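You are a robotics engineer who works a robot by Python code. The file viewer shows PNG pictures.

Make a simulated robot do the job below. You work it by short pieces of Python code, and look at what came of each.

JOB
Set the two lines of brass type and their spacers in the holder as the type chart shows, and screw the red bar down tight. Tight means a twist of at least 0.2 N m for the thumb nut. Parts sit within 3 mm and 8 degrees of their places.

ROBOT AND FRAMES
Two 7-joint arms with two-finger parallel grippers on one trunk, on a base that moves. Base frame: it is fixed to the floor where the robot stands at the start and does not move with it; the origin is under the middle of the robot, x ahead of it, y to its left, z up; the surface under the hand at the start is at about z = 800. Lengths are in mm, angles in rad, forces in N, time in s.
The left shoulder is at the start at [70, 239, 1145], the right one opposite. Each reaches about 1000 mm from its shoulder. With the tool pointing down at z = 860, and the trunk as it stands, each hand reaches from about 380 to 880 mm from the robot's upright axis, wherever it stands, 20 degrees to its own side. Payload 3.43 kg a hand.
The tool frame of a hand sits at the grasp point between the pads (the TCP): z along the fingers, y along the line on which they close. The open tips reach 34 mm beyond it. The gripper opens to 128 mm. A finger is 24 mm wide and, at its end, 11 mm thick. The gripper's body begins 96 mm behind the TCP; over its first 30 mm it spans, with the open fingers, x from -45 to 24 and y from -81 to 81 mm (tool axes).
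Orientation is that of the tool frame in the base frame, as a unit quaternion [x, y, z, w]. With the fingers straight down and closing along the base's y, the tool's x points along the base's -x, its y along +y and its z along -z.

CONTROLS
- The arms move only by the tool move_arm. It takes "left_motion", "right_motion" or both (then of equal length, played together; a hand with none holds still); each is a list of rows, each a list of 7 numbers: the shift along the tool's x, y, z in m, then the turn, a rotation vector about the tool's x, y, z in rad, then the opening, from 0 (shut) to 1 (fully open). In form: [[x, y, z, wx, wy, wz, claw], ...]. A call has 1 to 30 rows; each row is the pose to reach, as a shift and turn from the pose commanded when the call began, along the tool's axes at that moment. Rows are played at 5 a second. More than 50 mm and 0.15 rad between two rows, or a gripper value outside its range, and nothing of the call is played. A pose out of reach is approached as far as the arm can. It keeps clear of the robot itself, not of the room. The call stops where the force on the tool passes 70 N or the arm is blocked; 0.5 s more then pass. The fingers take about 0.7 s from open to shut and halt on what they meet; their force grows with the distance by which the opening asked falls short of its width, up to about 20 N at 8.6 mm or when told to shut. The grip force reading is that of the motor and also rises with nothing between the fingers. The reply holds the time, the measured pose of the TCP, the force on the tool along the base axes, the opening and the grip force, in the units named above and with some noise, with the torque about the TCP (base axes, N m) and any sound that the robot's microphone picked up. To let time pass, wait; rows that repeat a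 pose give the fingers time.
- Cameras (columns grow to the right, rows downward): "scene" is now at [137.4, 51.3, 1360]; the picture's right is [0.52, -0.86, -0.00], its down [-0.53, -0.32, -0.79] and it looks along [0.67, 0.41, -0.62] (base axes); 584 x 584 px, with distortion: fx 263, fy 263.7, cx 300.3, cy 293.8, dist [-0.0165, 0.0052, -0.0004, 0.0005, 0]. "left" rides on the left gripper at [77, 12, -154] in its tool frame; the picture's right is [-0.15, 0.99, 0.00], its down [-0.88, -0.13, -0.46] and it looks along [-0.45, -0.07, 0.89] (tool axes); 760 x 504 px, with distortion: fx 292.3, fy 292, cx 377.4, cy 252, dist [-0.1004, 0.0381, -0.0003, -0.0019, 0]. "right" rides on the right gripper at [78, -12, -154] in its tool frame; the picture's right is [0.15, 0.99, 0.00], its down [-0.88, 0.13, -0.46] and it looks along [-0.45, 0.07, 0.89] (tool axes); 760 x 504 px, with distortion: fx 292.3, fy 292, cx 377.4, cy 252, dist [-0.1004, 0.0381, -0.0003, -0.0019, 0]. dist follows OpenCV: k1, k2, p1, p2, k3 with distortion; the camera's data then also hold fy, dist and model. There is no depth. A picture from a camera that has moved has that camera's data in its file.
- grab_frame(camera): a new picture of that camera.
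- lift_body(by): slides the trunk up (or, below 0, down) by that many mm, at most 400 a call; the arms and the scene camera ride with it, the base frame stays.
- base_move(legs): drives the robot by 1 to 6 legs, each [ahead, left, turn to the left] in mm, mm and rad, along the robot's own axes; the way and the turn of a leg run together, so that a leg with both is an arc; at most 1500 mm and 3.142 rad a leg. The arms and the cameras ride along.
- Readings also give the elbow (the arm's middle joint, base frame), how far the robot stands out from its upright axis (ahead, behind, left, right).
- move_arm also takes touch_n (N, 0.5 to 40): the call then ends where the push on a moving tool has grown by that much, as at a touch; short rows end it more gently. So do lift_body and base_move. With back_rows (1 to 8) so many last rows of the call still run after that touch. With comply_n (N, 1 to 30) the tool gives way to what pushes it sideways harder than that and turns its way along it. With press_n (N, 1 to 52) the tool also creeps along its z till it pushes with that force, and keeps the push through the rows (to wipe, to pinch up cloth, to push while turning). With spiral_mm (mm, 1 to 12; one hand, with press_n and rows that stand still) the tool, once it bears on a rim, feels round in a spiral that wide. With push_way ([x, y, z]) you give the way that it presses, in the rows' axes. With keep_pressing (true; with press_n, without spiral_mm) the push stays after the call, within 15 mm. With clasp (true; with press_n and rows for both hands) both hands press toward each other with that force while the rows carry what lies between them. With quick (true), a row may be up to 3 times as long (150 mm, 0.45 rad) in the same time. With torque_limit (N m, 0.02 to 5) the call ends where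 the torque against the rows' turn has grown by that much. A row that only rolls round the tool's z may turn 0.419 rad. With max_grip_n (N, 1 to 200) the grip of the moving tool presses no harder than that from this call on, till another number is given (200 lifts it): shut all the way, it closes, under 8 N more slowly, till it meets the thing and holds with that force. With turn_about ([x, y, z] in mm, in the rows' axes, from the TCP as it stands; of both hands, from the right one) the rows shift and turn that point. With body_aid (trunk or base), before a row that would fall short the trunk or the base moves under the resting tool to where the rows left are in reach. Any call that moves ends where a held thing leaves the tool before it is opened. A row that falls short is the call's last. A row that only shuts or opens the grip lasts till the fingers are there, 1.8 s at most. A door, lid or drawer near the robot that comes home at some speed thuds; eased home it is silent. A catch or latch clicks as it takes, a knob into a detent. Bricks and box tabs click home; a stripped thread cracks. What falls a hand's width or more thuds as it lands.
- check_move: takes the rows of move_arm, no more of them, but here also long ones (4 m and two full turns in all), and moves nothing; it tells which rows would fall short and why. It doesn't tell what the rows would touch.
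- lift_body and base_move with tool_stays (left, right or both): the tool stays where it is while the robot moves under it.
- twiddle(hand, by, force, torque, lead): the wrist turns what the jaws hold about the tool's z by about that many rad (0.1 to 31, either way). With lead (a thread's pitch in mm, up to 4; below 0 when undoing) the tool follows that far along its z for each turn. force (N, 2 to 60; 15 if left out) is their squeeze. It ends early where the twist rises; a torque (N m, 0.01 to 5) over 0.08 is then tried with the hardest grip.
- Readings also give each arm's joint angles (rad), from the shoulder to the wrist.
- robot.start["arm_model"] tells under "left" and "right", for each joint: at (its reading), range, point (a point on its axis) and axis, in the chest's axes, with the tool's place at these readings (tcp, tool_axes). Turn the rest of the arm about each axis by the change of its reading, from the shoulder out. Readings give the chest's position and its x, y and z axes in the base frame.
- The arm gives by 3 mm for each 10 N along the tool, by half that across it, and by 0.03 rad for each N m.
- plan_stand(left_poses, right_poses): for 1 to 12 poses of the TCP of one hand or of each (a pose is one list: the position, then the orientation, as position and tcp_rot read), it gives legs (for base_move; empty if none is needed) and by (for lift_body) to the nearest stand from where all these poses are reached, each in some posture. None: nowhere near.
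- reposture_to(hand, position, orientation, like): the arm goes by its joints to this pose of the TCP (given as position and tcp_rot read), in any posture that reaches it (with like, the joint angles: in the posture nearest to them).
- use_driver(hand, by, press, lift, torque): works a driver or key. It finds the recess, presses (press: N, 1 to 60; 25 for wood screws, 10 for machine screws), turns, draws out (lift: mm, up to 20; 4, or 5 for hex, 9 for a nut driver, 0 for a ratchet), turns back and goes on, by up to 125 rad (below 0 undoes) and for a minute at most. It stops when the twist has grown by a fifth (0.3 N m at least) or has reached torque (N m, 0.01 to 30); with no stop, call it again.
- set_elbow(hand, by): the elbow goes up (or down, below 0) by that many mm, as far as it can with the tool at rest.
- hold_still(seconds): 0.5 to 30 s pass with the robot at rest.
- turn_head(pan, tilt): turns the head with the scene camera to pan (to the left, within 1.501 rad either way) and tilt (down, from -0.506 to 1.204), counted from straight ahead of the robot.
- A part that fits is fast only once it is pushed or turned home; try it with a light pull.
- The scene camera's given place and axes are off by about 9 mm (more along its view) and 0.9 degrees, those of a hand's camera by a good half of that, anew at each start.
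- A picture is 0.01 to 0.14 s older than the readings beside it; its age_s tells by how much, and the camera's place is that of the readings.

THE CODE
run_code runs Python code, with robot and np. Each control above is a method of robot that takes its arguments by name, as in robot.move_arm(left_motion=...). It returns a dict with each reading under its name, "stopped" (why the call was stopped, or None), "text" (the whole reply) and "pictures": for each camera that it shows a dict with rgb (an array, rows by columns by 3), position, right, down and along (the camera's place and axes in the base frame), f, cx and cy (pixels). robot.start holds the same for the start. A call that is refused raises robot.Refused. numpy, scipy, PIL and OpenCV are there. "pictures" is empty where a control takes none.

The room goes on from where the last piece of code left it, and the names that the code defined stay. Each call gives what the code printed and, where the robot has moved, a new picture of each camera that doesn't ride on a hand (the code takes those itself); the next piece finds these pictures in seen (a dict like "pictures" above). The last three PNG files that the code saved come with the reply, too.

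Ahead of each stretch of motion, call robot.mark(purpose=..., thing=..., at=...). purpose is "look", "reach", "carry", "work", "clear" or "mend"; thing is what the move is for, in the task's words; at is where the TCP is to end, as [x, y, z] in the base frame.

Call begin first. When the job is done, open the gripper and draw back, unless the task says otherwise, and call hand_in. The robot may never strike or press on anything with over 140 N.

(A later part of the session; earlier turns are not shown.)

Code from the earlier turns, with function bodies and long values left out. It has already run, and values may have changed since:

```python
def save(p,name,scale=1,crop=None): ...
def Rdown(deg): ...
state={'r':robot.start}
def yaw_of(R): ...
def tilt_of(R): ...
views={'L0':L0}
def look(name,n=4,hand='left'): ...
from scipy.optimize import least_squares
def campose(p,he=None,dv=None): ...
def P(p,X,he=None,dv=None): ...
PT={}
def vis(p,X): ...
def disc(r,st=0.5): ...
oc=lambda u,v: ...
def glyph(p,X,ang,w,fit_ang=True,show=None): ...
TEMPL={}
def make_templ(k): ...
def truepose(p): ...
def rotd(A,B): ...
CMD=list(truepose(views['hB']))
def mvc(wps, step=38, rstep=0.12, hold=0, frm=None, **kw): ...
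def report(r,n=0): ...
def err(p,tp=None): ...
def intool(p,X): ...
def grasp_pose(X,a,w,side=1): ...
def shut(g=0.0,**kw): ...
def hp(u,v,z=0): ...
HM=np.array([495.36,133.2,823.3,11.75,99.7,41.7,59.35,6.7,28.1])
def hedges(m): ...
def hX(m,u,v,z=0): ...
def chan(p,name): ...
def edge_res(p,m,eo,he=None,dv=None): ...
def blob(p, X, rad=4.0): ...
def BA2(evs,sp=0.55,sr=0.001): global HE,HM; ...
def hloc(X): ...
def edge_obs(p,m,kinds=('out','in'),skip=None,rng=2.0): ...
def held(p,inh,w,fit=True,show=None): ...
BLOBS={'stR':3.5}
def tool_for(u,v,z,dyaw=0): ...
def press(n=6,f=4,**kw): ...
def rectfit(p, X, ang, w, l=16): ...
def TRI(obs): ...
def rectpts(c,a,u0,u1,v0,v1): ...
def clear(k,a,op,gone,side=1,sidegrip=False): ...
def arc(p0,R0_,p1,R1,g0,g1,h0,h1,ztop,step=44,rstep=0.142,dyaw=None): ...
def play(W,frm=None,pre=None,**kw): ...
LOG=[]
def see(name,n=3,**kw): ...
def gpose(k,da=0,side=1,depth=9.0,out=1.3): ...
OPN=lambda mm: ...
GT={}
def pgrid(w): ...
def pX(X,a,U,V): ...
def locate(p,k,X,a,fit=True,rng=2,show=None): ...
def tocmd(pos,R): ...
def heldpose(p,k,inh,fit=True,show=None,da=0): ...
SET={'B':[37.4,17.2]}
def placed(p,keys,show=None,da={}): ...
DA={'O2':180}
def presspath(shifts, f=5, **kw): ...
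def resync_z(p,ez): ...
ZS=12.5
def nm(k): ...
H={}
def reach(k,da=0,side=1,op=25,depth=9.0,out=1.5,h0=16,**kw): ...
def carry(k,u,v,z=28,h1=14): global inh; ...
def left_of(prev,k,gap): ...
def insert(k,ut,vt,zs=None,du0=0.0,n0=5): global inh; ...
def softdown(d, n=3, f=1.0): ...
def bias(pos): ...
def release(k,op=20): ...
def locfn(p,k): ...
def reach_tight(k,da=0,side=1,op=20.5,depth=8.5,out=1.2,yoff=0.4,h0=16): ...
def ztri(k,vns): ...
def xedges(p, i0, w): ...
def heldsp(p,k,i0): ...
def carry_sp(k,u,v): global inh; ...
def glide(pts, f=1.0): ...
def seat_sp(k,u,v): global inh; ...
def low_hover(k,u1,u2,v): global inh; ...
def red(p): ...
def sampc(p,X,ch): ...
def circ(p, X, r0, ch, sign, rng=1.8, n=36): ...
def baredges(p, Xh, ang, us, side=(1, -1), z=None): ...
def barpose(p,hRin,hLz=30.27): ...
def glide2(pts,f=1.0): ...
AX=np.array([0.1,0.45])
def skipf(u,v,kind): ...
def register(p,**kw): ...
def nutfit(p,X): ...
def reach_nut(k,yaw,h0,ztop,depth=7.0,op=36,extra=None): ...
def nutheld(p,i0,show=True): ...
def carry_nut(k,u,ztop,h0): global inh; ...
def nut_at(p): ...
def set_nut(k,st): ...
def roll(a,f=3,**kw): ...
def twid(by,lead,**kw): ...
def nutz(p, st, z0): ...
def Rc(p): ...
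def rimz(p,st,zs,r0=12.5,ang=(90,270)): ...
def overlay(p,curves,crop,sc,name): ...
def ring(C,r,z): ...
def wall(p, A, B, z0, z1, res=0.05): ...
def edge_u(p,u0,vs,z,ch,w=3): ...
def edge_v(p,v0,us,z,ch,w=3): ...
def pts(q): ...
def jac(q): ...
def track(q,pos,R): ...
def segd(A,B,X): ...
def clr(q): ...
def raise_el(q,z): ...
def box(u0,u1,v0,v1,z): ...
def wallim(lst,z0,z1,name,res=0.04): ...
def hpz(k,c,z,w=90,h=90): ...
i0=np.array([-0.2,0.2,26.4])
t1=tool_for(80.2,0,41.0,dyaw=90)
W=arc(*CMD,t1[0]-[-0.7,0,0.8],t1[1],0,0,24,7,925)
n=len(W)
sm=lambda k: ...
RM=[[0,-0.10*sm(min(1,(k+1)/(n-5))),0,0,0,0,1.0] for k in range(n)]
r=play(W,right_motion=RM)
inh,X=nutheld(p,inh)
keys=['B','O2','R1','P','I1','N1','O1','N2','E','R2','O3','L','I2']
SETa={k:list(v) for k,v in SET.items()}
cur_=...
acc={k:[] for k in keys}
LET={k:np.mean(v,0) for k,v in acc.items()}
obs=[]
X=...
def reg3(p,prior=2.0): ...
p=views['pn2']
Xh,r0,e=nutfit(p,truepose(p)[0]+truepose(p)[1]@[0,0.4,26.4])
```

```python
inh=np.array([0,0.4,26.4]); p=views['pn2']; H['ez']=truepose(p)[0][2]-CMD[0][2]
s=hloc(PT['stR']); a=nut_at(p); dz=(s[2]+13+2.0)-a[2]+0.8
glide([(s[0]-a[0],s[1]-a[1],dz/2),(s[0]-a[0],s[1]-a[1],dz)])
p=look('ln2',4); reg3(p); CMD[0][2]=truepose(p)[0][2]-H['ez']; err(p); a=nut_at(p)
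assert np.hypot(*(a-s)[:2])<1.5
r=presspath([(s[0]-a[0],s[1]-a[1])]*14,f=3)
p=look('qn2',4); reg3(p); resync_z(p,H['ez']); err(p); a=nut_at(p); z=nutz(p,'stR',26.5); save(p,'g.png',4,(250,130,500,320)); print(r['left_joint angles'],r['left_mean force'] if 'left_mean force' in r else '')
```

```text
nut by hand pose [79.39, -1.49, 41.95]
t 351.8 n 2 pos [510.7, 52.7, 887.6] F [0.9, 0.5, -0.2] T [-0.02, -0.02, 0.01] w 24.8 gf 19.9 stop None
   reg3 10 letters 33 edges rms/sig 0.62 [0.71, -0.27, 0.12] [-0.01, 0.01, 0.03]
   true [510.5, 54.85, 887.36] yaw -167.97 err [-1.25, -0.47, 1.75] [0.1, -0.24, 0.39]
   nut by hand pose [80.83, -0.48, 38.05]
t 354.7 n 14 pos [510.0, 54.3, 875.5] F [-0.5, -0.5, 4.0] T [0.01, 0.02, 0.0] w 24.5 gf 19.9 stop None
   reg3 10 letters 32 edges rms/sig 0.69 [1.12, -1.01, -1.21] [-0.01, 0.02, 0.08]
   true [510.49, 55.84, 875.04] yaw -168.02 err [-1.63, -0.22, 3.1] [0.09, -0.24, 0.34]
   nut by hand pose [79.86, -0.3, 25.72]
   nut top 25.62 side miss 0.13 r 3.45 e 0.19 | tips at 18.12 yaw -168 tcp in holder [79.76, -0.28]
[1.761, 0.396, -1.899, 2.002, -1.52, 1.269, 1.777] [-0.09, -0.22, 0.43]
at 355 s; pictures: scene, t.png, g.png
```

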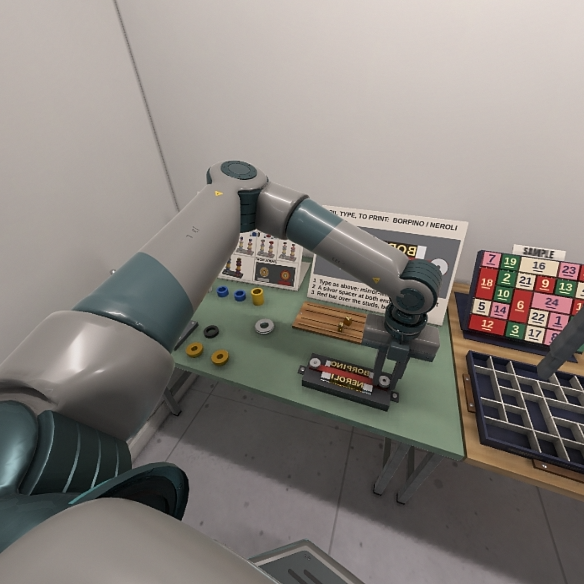

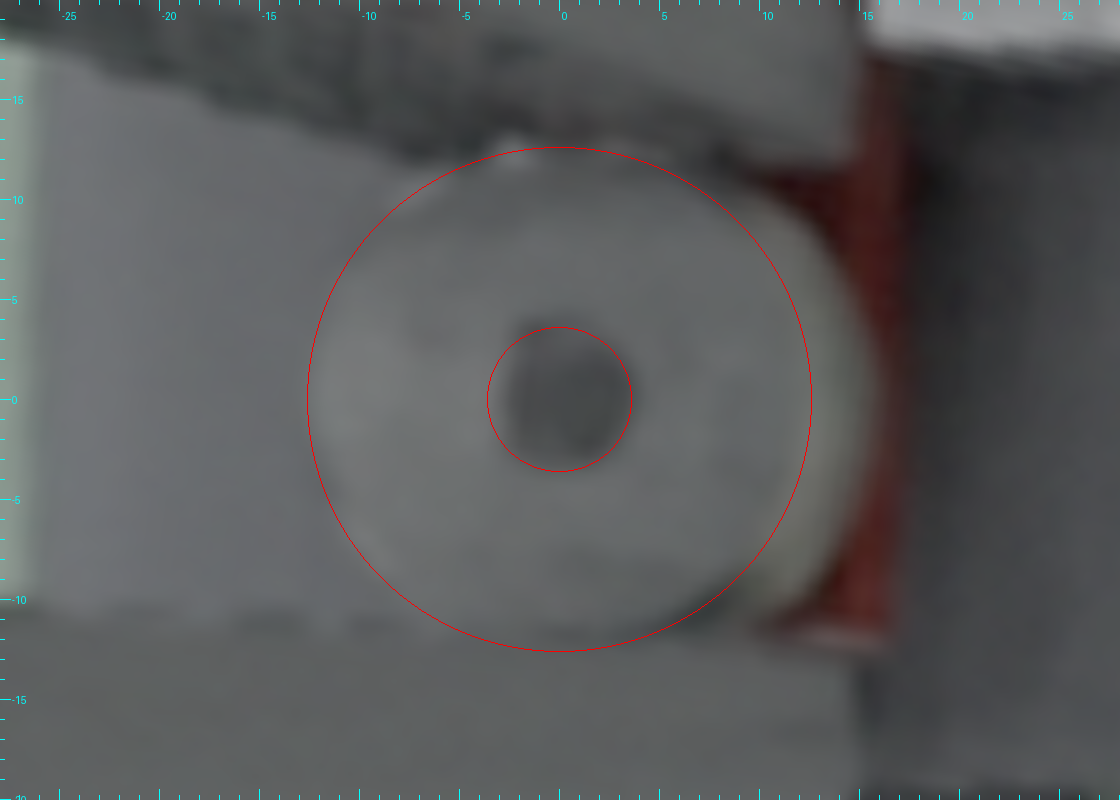

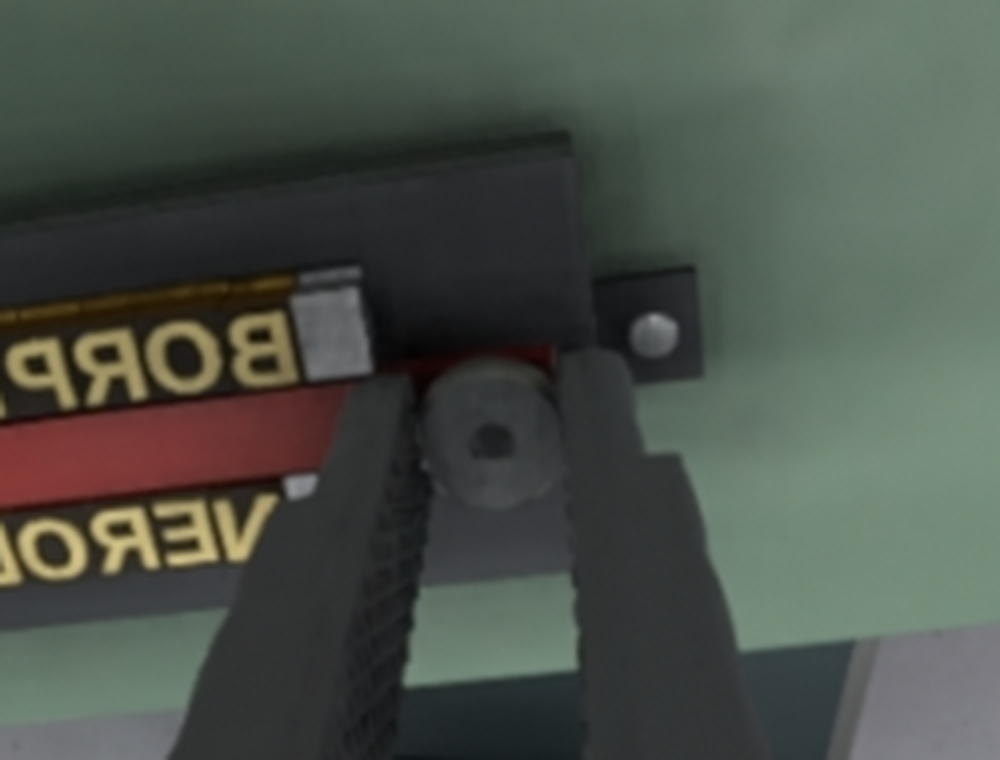

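```python
robot.mark(purpose='work',thing='second thumb nut',at=[510,55,871])
r=roll(4.0,3,torque_limit=0.15); print(r['left_joint angles'],r['left_elbow'])
p=look('tn2',4); register(p); z=nutz(p,'stR',24.8); save(p,'g.png',2)
```

```text
t 358.2 n 10 pos [512.2, 54.5, 875.2] F [2.5, -0.2, 2.9] T [-0.01, -0.05, 0.04] w 24.5 gf 20.0 stop None
[1.665, 0.422, -1.778, 2.004, -1.573, 1.379, -2.231] [471.9, 386.9, 1178.5]
   reg 7 pts 64 edges rms/sig 0.53 [0.26, 0.36, 0.06] [-0.06, 0.16, 0.03]
   nut top 25.80 side miss 0.02 r 3.82 e 0.12 | tips at 18.33 yaw -38 tcp in holder [80.36, -0.02]
at 358 s; pictures: scene, t.png, g.png
```

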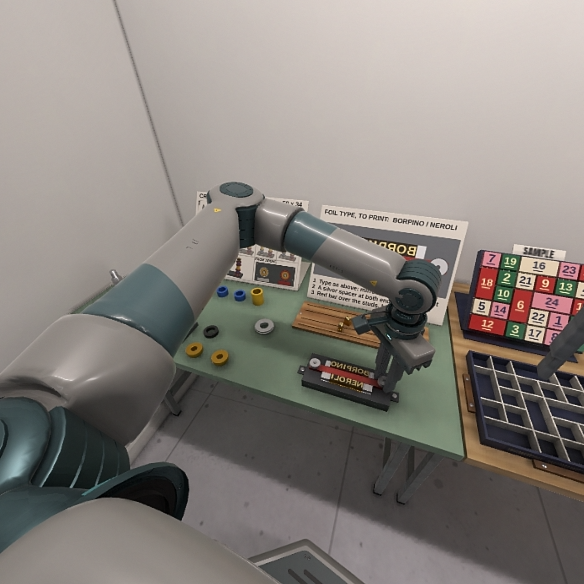

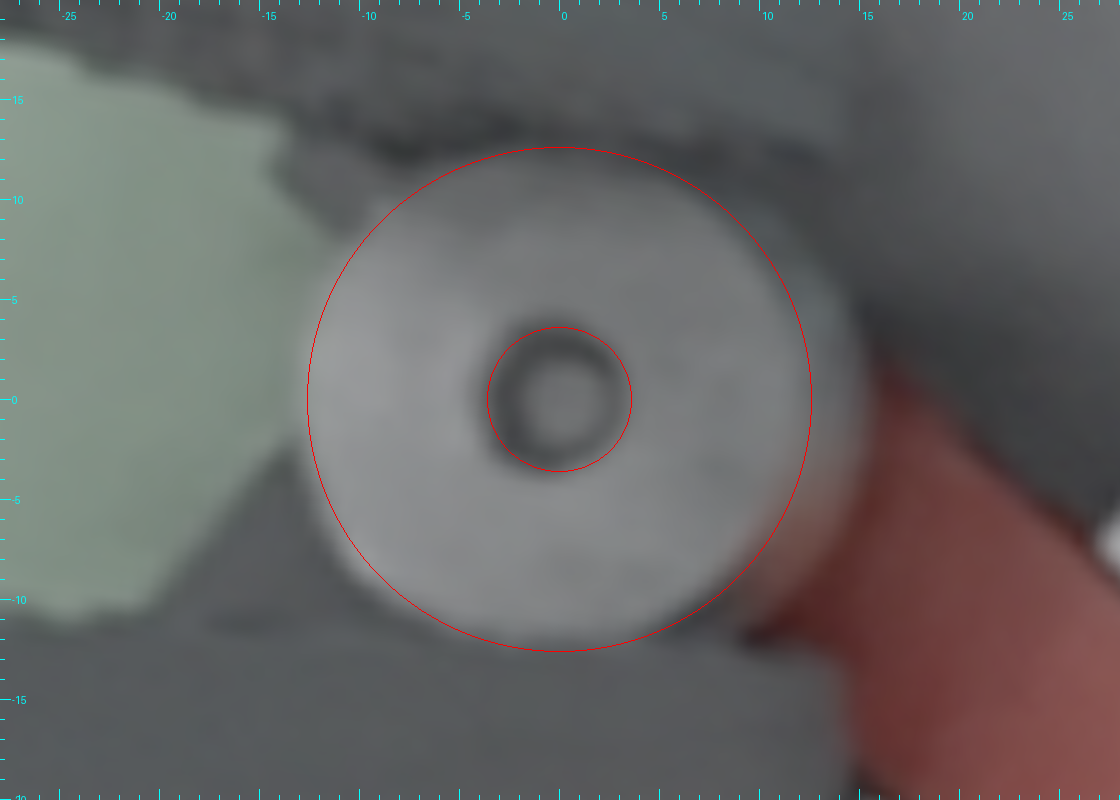

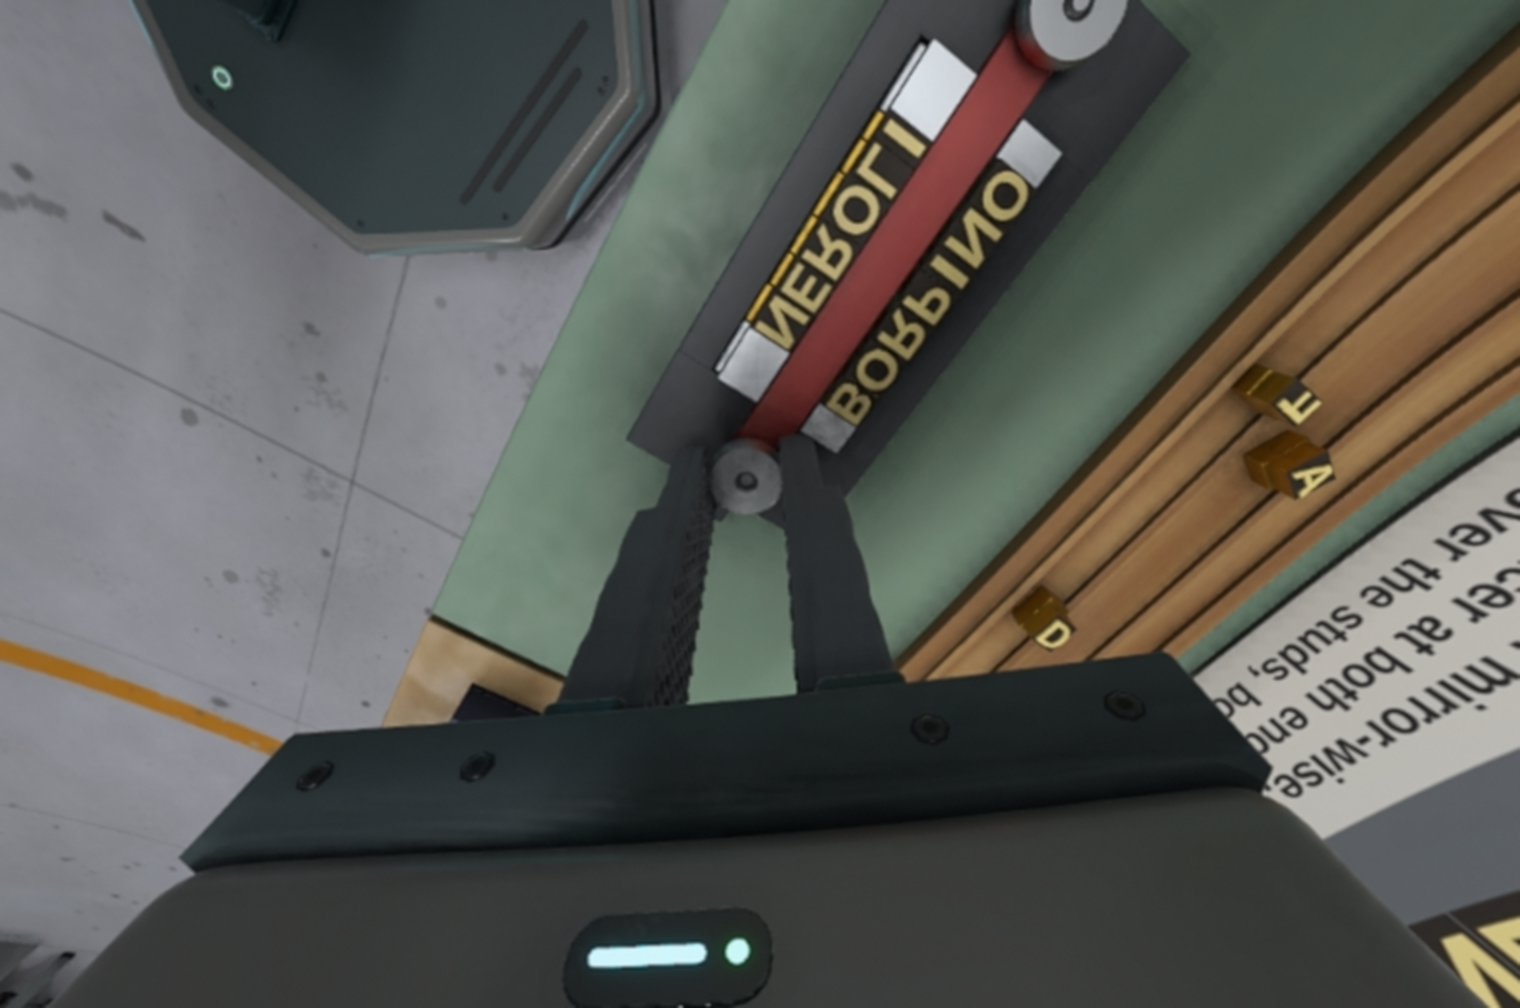

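```python
r=twid(26.0,1.5,torque=0.3); print(r['left_elbow'])
p=look('tn2b',4); register(p); z=nutz(p,'stR',21.6); save(p,'g.png',2)
```

```text
t 423.1 n 0 pos [511.8, 54.2, 872.4] F [0.2, -0.4, 0.2] T [-0.01, 0.01, -0.01] w 38.7 gf 0.0 stop None
   >> fingers rolled: 19.199
   >> strokes: 7
   j [1.436, 0.44, -1.503, 2.002, -1.682, 1.623, -2.59]
[468.8, 390.9, 1093.2]
   reg 10 pts 54 edges rms/sig 0.61 [0.59, 0.64, 0.42] [-0.08, 0.07, 0.0]
   nut top 22.51 side miss 0.00 r 3.93 e 0.04 | tips at 15.55 yaw -57 tcp in holder [79.98, -0.03]
at 423 s; pictures: scene, t.png, g.png
```

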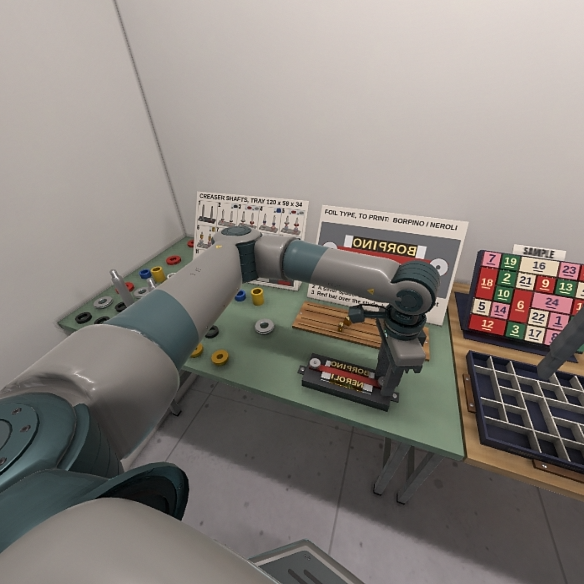

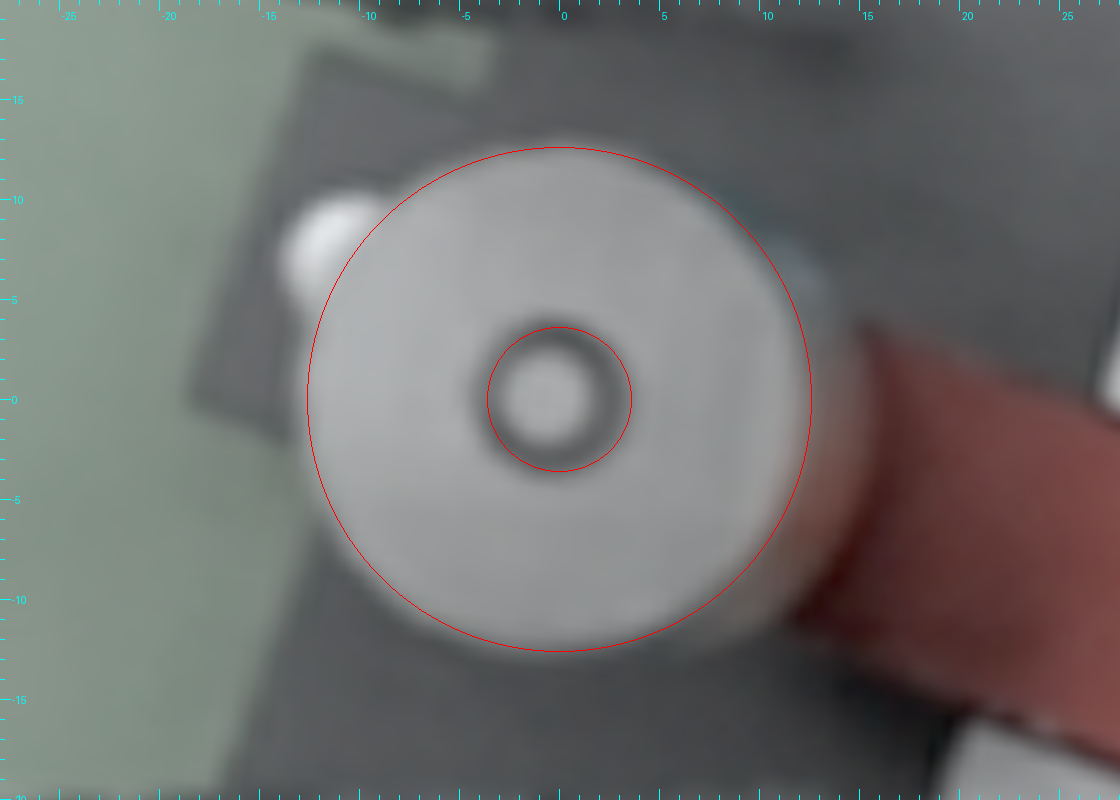

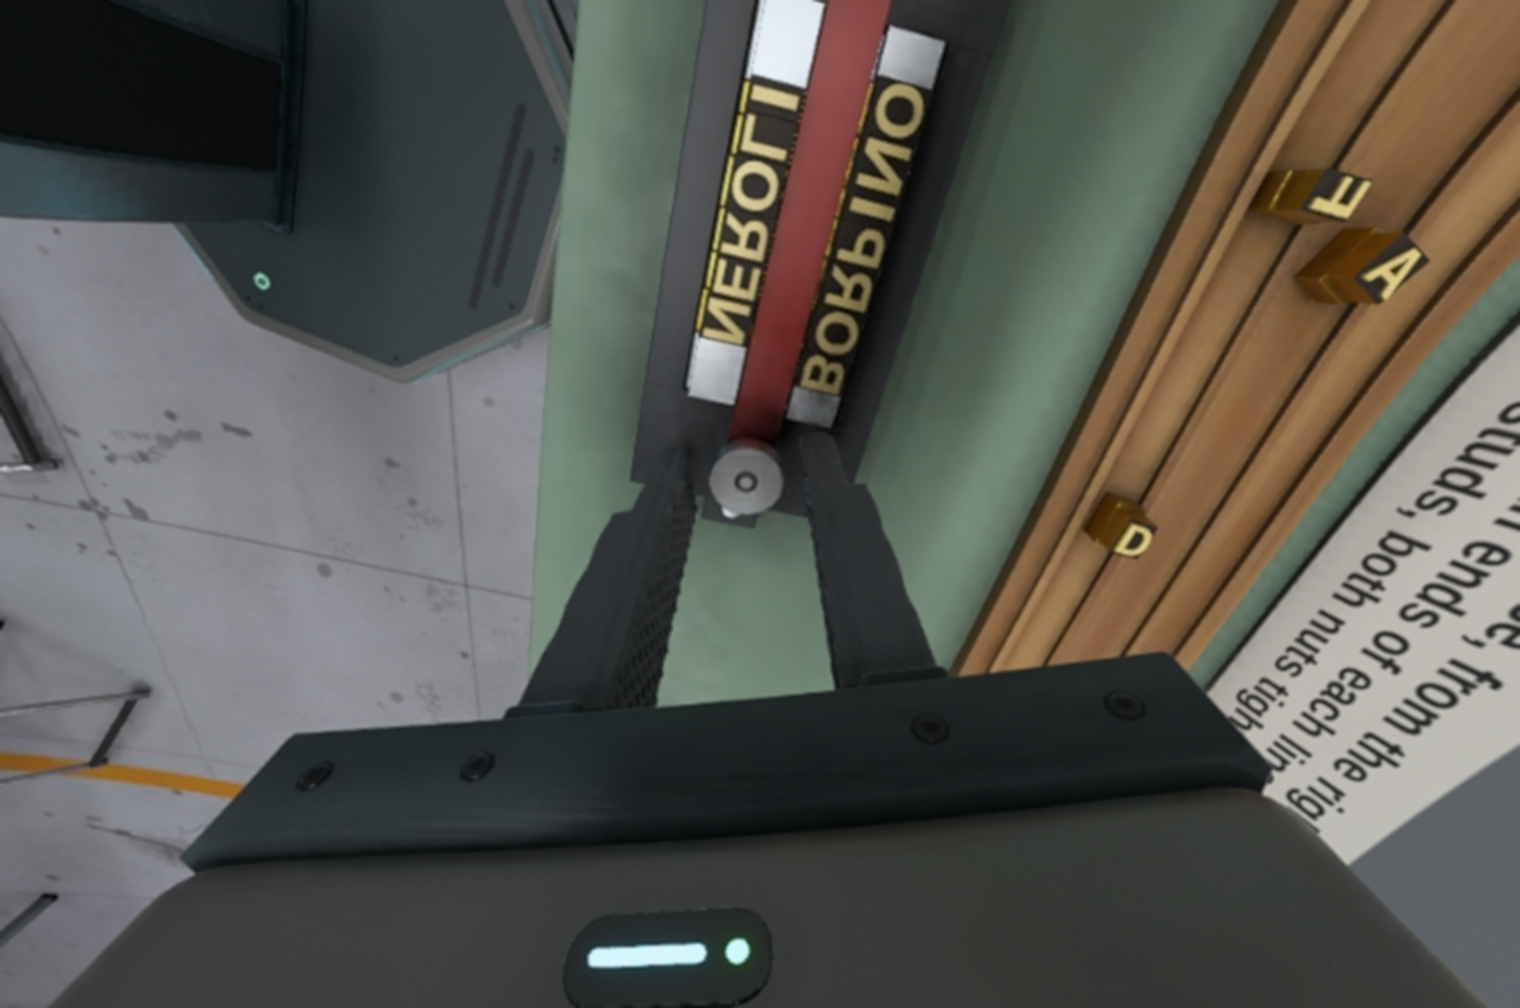

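```python
r=twid(12.0,1.25,torque=0.3); print(r['left_elbow'])
p=look('tn2c',4); register(p); z=nutz(p,'stR',21.6); save(p,'g.png',2)
```

```text
t 490.0 n 0 pos [510.6, 55.1, 871.9] F [-0.2, 0.0, -1.0] T [0.04, -0.02, 0.03] w 38.3 gf 0.1 stop None
   >> fingers rolled: 12.008
   >> strokes: 9
   j [1.389, 0.435, -1.447, 1.997, -1.698, 1.674, -2.054]
[467.8, 391.4, 1075.9]
   reg 8 pts 32 edges rms/sig 0.54 [0.9, -0.38, -0.22] [-0.18, 0.07, -0.03]
   nut top 22.23 side miss 0.15 r 3.95 e 0.08 | tips at 14.13 yaw -26 tcp in holder [79.68, -1.33]
at 490 s; pictures: scene, t.png, g.png
```

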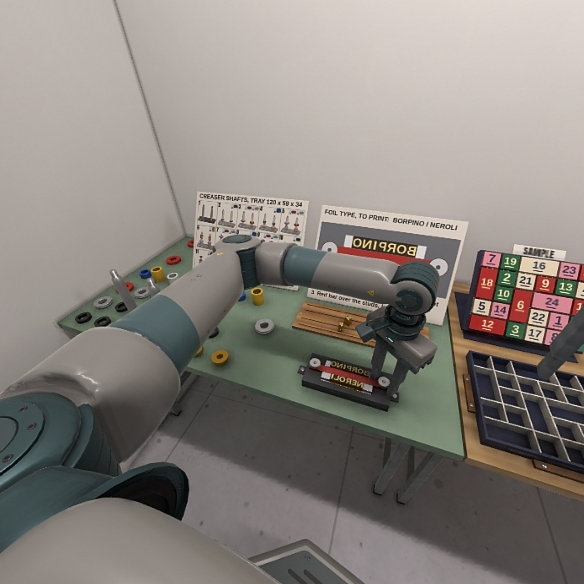

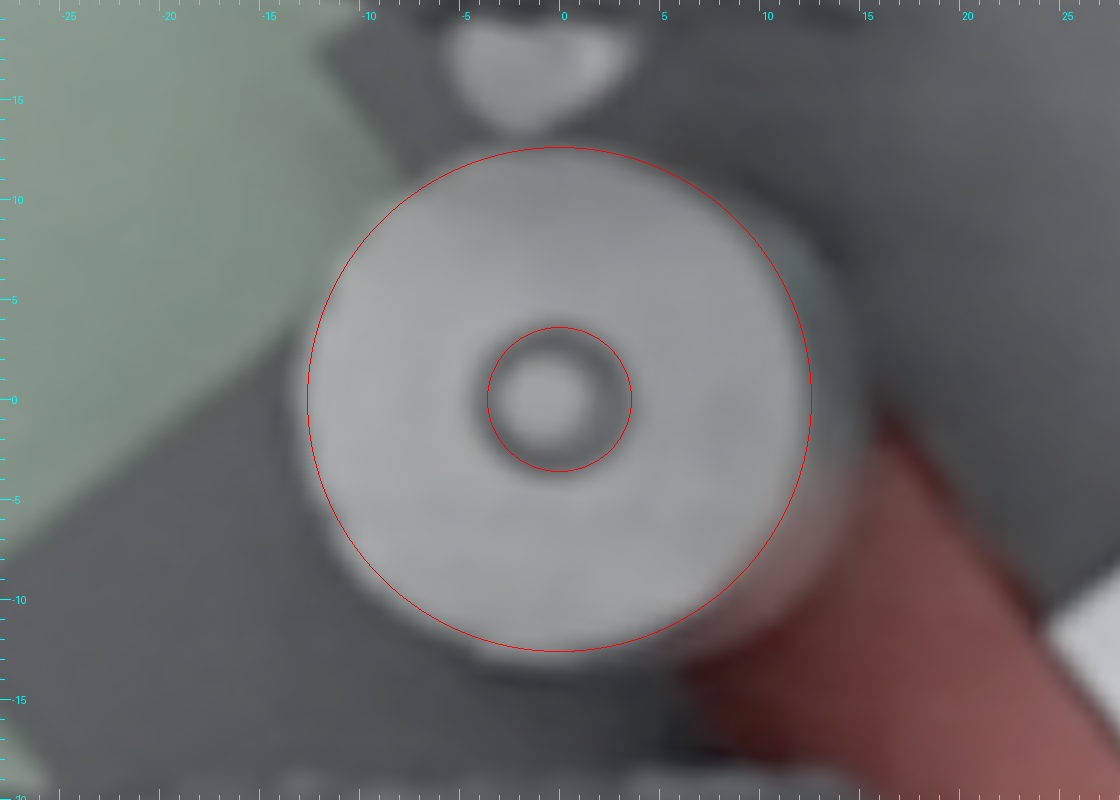

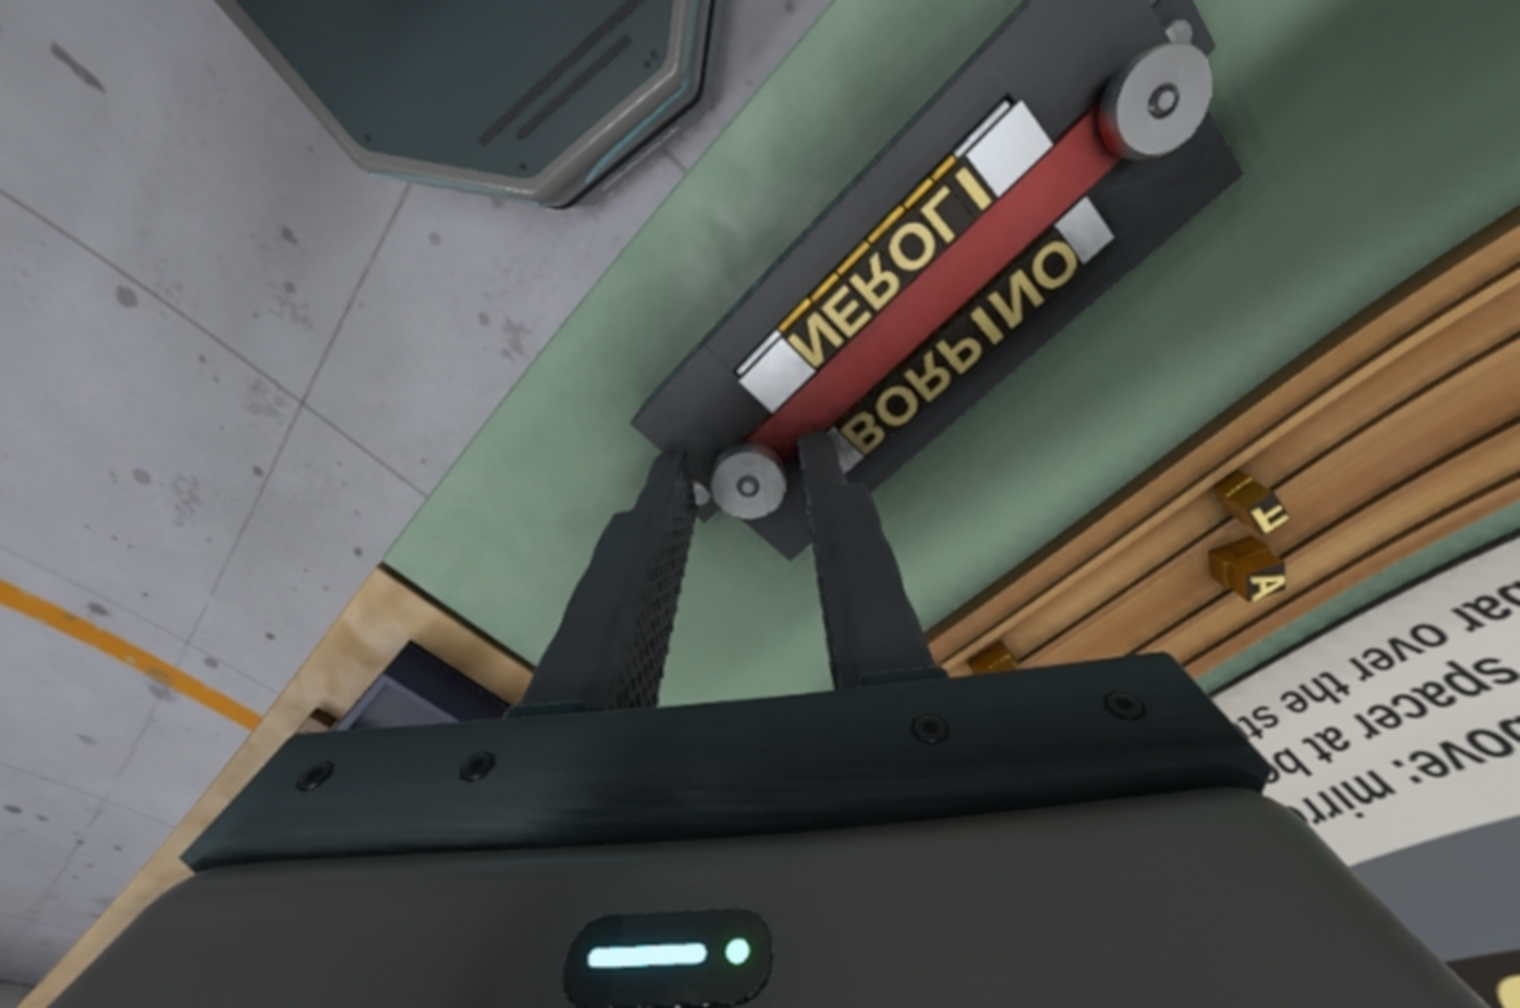

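```python
print(state['r']['text'][-400:])
robot.mark(purpose='work',thing='second thumb nut',at=[511,55,872])
r=shut()
rows=[[0,0,0,0,0,0.05*k,0] for k in range(1,9)]
r=robot.move_arm(left_motion=rows,torque_limit=0.26); state['r']=r; report(r,8); print(r['left_joint angles'])
for i in range(3):
    g=robot.grab_frame(camera='left'); print({k:g[k] for k in g if 'torque' in k or k=='left_wrist_force'})
```

```text
es: [1.796, 0.798, -1.405, 2.047, -1.278, 1.784, -1.848]
right_elbow: [383.5, -524.3, 1223.3]
trunk travel left (down, up): [-626.0, 314.0]
robot x, y, heading: [0.7, -0.5, -0.001]
stands out: [566.0, 299.0, 457.0, 599.0]
chest position: [4.2, -1.3, 1145.2]
chest axes: [[1.0, 0.0, -0.0042], [0.0, 1.0, 0.0007], [0.0042, -0.0007, 1.0]]
head pan, tilt: [0.545, 0.661]
fingers rolled: 12.008
strokes: 9
t 490.6 n 1 pos [510.9, 55.6, 871.7] F [-0.5, 0.1, 1.4] T [0.12, -0.02, 0.01] w 25.2 gf 20.1 stop None
t 493.1 n 8 pos [511.0, 55.6, 871.7] F [2.3, 1.2, -0.3] T [0.02, -0.07, -0.12] w 24.6 gf 19.4 stop stopped in row 8 (left hand): the torque grew by the amount asked; the commanded pose is now the measured one
   >> stopped in row 8 (left hand): the torque grew by the amount asked; the commanded pose is now the measured one
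[1.401, 0.438, -1.461, 2.002, -1.698, 1.66, -2.384]
{}
{}
{}
at 493 s; pictures: scene
```

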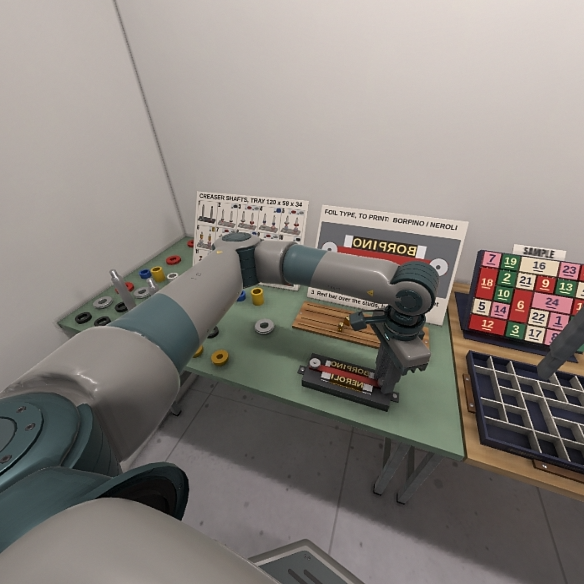

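```python
rows=[[0,0,0,0,0,0.05*min(k,8),0] for k in range(1,11)]
r=robot.move_arm(left_motion=rows,torque_limit=0.7); state['r']=r; report(r,10); print(r['left_joint angles'],r['left_elbow'],r['left_mean force'])
p=look('tn2d',4); register(p); z=nutz(p,'stR',21.6)
```

```text
t 495.2 n 10 pos [511.2, 54.5, 871.9] F [0.3, 0.4, -0.3] T [0.03, -0.09, 0.04] w 24.7 gf 20.1 stop None
[1.414, 0.436, -1.477, 1.998, -1.691, 1.648, -2.772] [467.0, 388.3, 1088.0] [1.37, 1.28, 0.24]
   reg 7 pts 57 edges rms/sig 0.64 [1.98, -0.67, -0.46] [-0.23, 0.11, 0.03]
   nut top 21.89 side miss 0.03 r 3.97 e 0.07 | tips at 14.25 yaw -68 tcp in holder [79.26, -0.17]
at 495 s; pictures: scene, t.png
```

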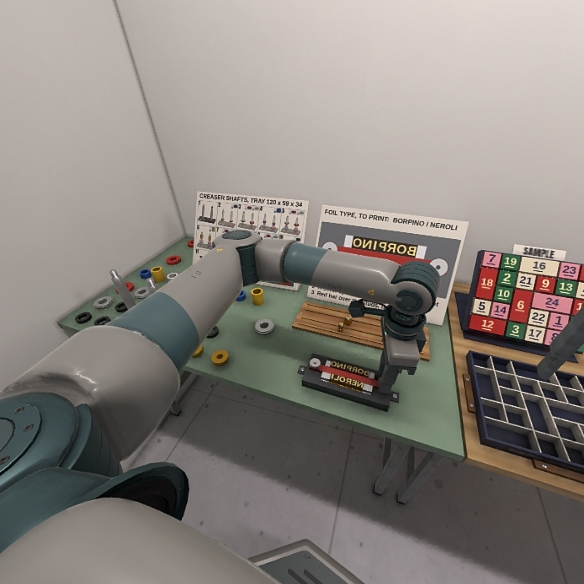

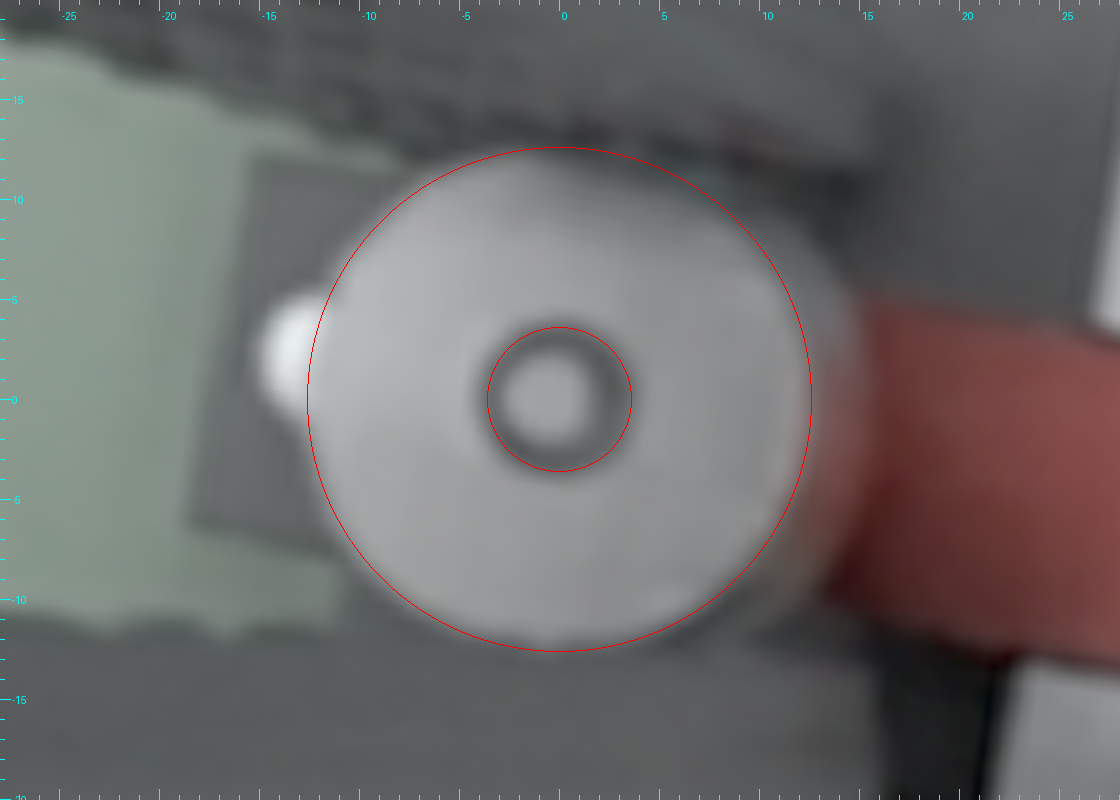

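```python
p=views['tn2d']; reg3(p); CMD[:]=list(truepose(p)); LOG[:]=[('x',CMD[0].copy(),0,np.zeros(3),np.zeros(3))]; print(np.round(hloc(CMD[0]),2),yaw_of(CMD[1]),tilt_of(CMD[1]))
R1=Rdown(20); gp=hX(HM,-80.2,0,14.8)-R1@np.r_[AX,34]
robot.mark(purpose='reach',thing='first thumb nut',at=gp.round().tolist())
g=OPN(42)
W=[(CMD[0].copy(),CMD[1].copy(),g),(CMD[0]+[0,0,2.0],CMD[1].copy(),g)]+arc(*CMD,gp,R1,g,g,15,15,896)
print([np.round(hloc(w[0])-[0,0,34]).astype(int).tolist() for w in W])
r=play(W); print(r['left_elbow'],r['left_joint angles'])
p=look('f1',4); reg3(p); err(p); z=nutz(p,'stL',21.6); save(p,'g.png',2)
print('nut in tool',np.round(intool(p,hX(HM,-80.2,0,21.6)),2))
```

```text
reg3 13 letters 57 edges rms/sig 0.44 [1.89, -0.94, -0.44] [0.02, -0.02, 0.06]
[79.4 -0.4 48.3] -67.5398748445143 [-0.2 -0.2]
[[79, 0, 14], [79, 0, 16], [79, 0, 29], [71, 0, 33], [59, 0, 35], [46, 0, 37], [32, 0, 38], [16, 0, 39], [0, 0, 39], [-16, 0, 39], [-32, 0, 38], [-46, 0, 37], [-60, 0, 35], [-71, 0, 33], [-80, 0, 30], [-80, 0, 22], [-80, 0, 15]]
t 499.8 n 17 pos [480.1, 211.8, 870.6] F [0.5, -0.8, -0.3] T [-0.01, 0.03, 0.04] w 41.7 gf 0.0 stop None
[374.4, 533.3, 1080.7] [1.351, 0.836, -1.407, 2.222, -1.695, 1.653, -1.433]
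   reg3 11 letters 38 edges rms/sig 0.57 [0.05, -0.51, 0.15] [-0.0, 0.02, 0.01]
   true [478.3, 212.83, 870.01] yaw 19.59 err [-0.61, 0.9, -1.7] [-0.27, -0.22, -0.41]
   nut top 22.16 side miss 0.02 r 3.91 e 0.08 | tips at 13.10 yaw 20 tcp in holder [-80.91, -0.2]
nut in tool [-0.1 -0.5 25.5]
at 500 s; pictures: scene, t.png, g.png
```

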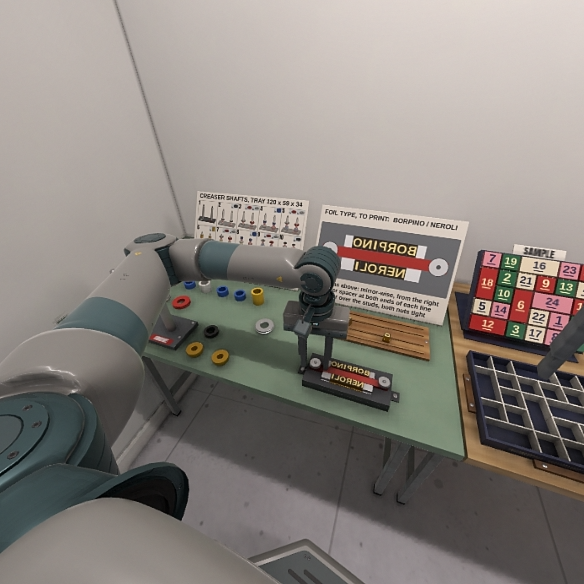

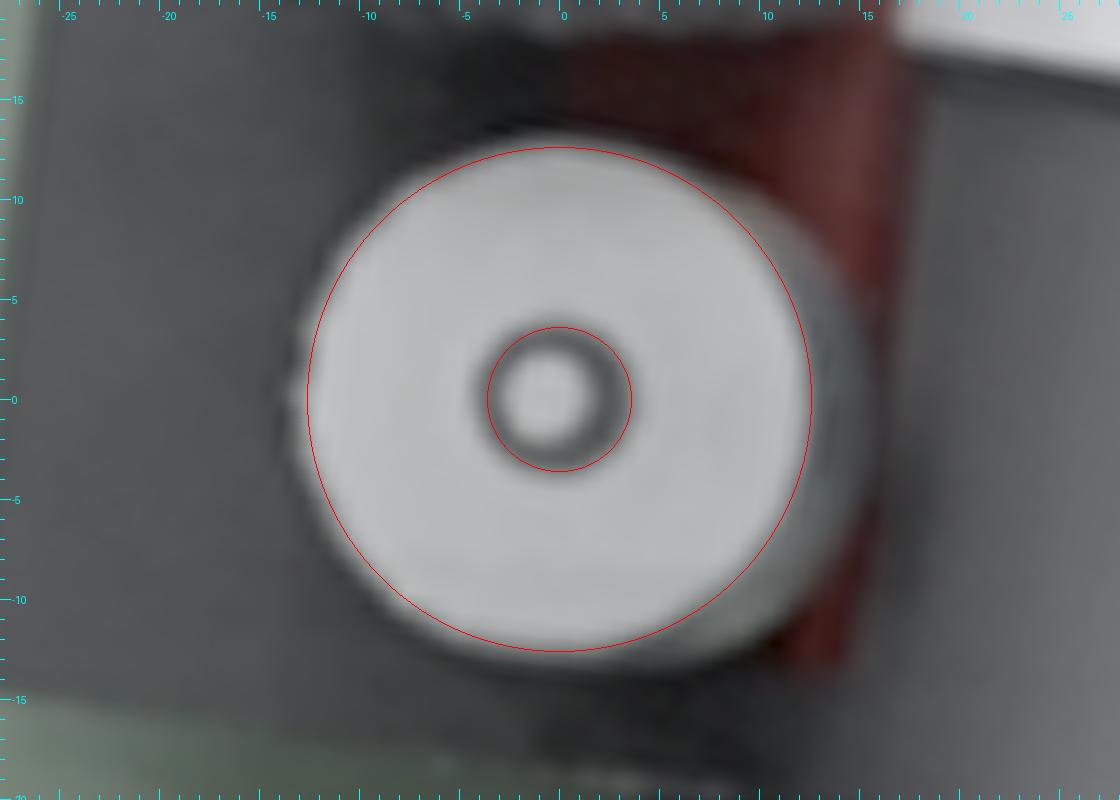

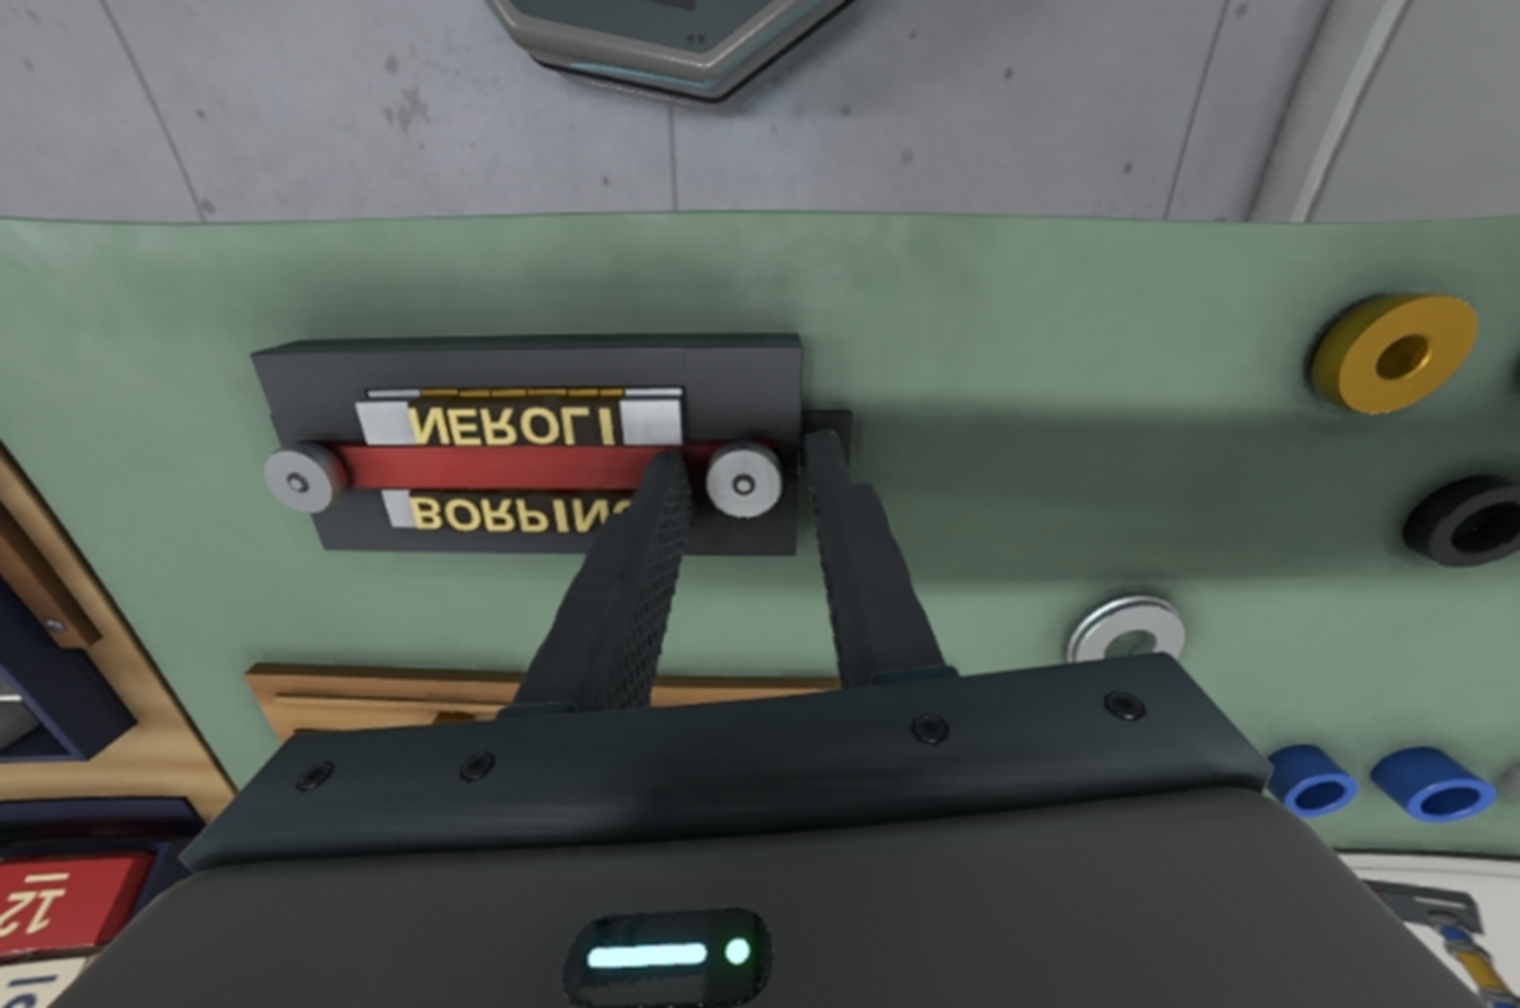

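```python
robot.mark(purpose='work',thing='first thumb nut',at=[479,212,871])
r=shut(); j0=r['left_joint angles'][6]
rows=[[0,0,0,0,0,0.06*k,0] for k in range(1,14)]
r=robot.move_arm(left_motion=rows,torque_limit=0.26); state['r']=r; report(r,len(rows)); print(r['left_joint angles'],'turned',j0-r['left_joint angles'][6])
```

```text
t 500.6 n 1 pos [478.6, 211.5, 870.0] F [0.1, 0.9, -0.7] T [-0.01, -0.06, 0.05] w 25.1 gf 20.0 stop None
t 502.1 n 13 pos [478.4, 210.9, 869.7] F [-0.4, -1.7, -0.7] T [0.01, -0.03, -0.16] w 24.8 gf 19.8 stop stopped in row 5 (left hand): the torque grew by the amount asked; the commanded pose is now the measured one
   >> stopped in row 5 (left hand): the torque grew by the amount asked; the commanded pose is now the measured one
[1.353, 0.833, -1.408, 2.215, -1.688, 1.653, -1.641] turned 0.20799999999999996
at 502 s; pictures: scene
```

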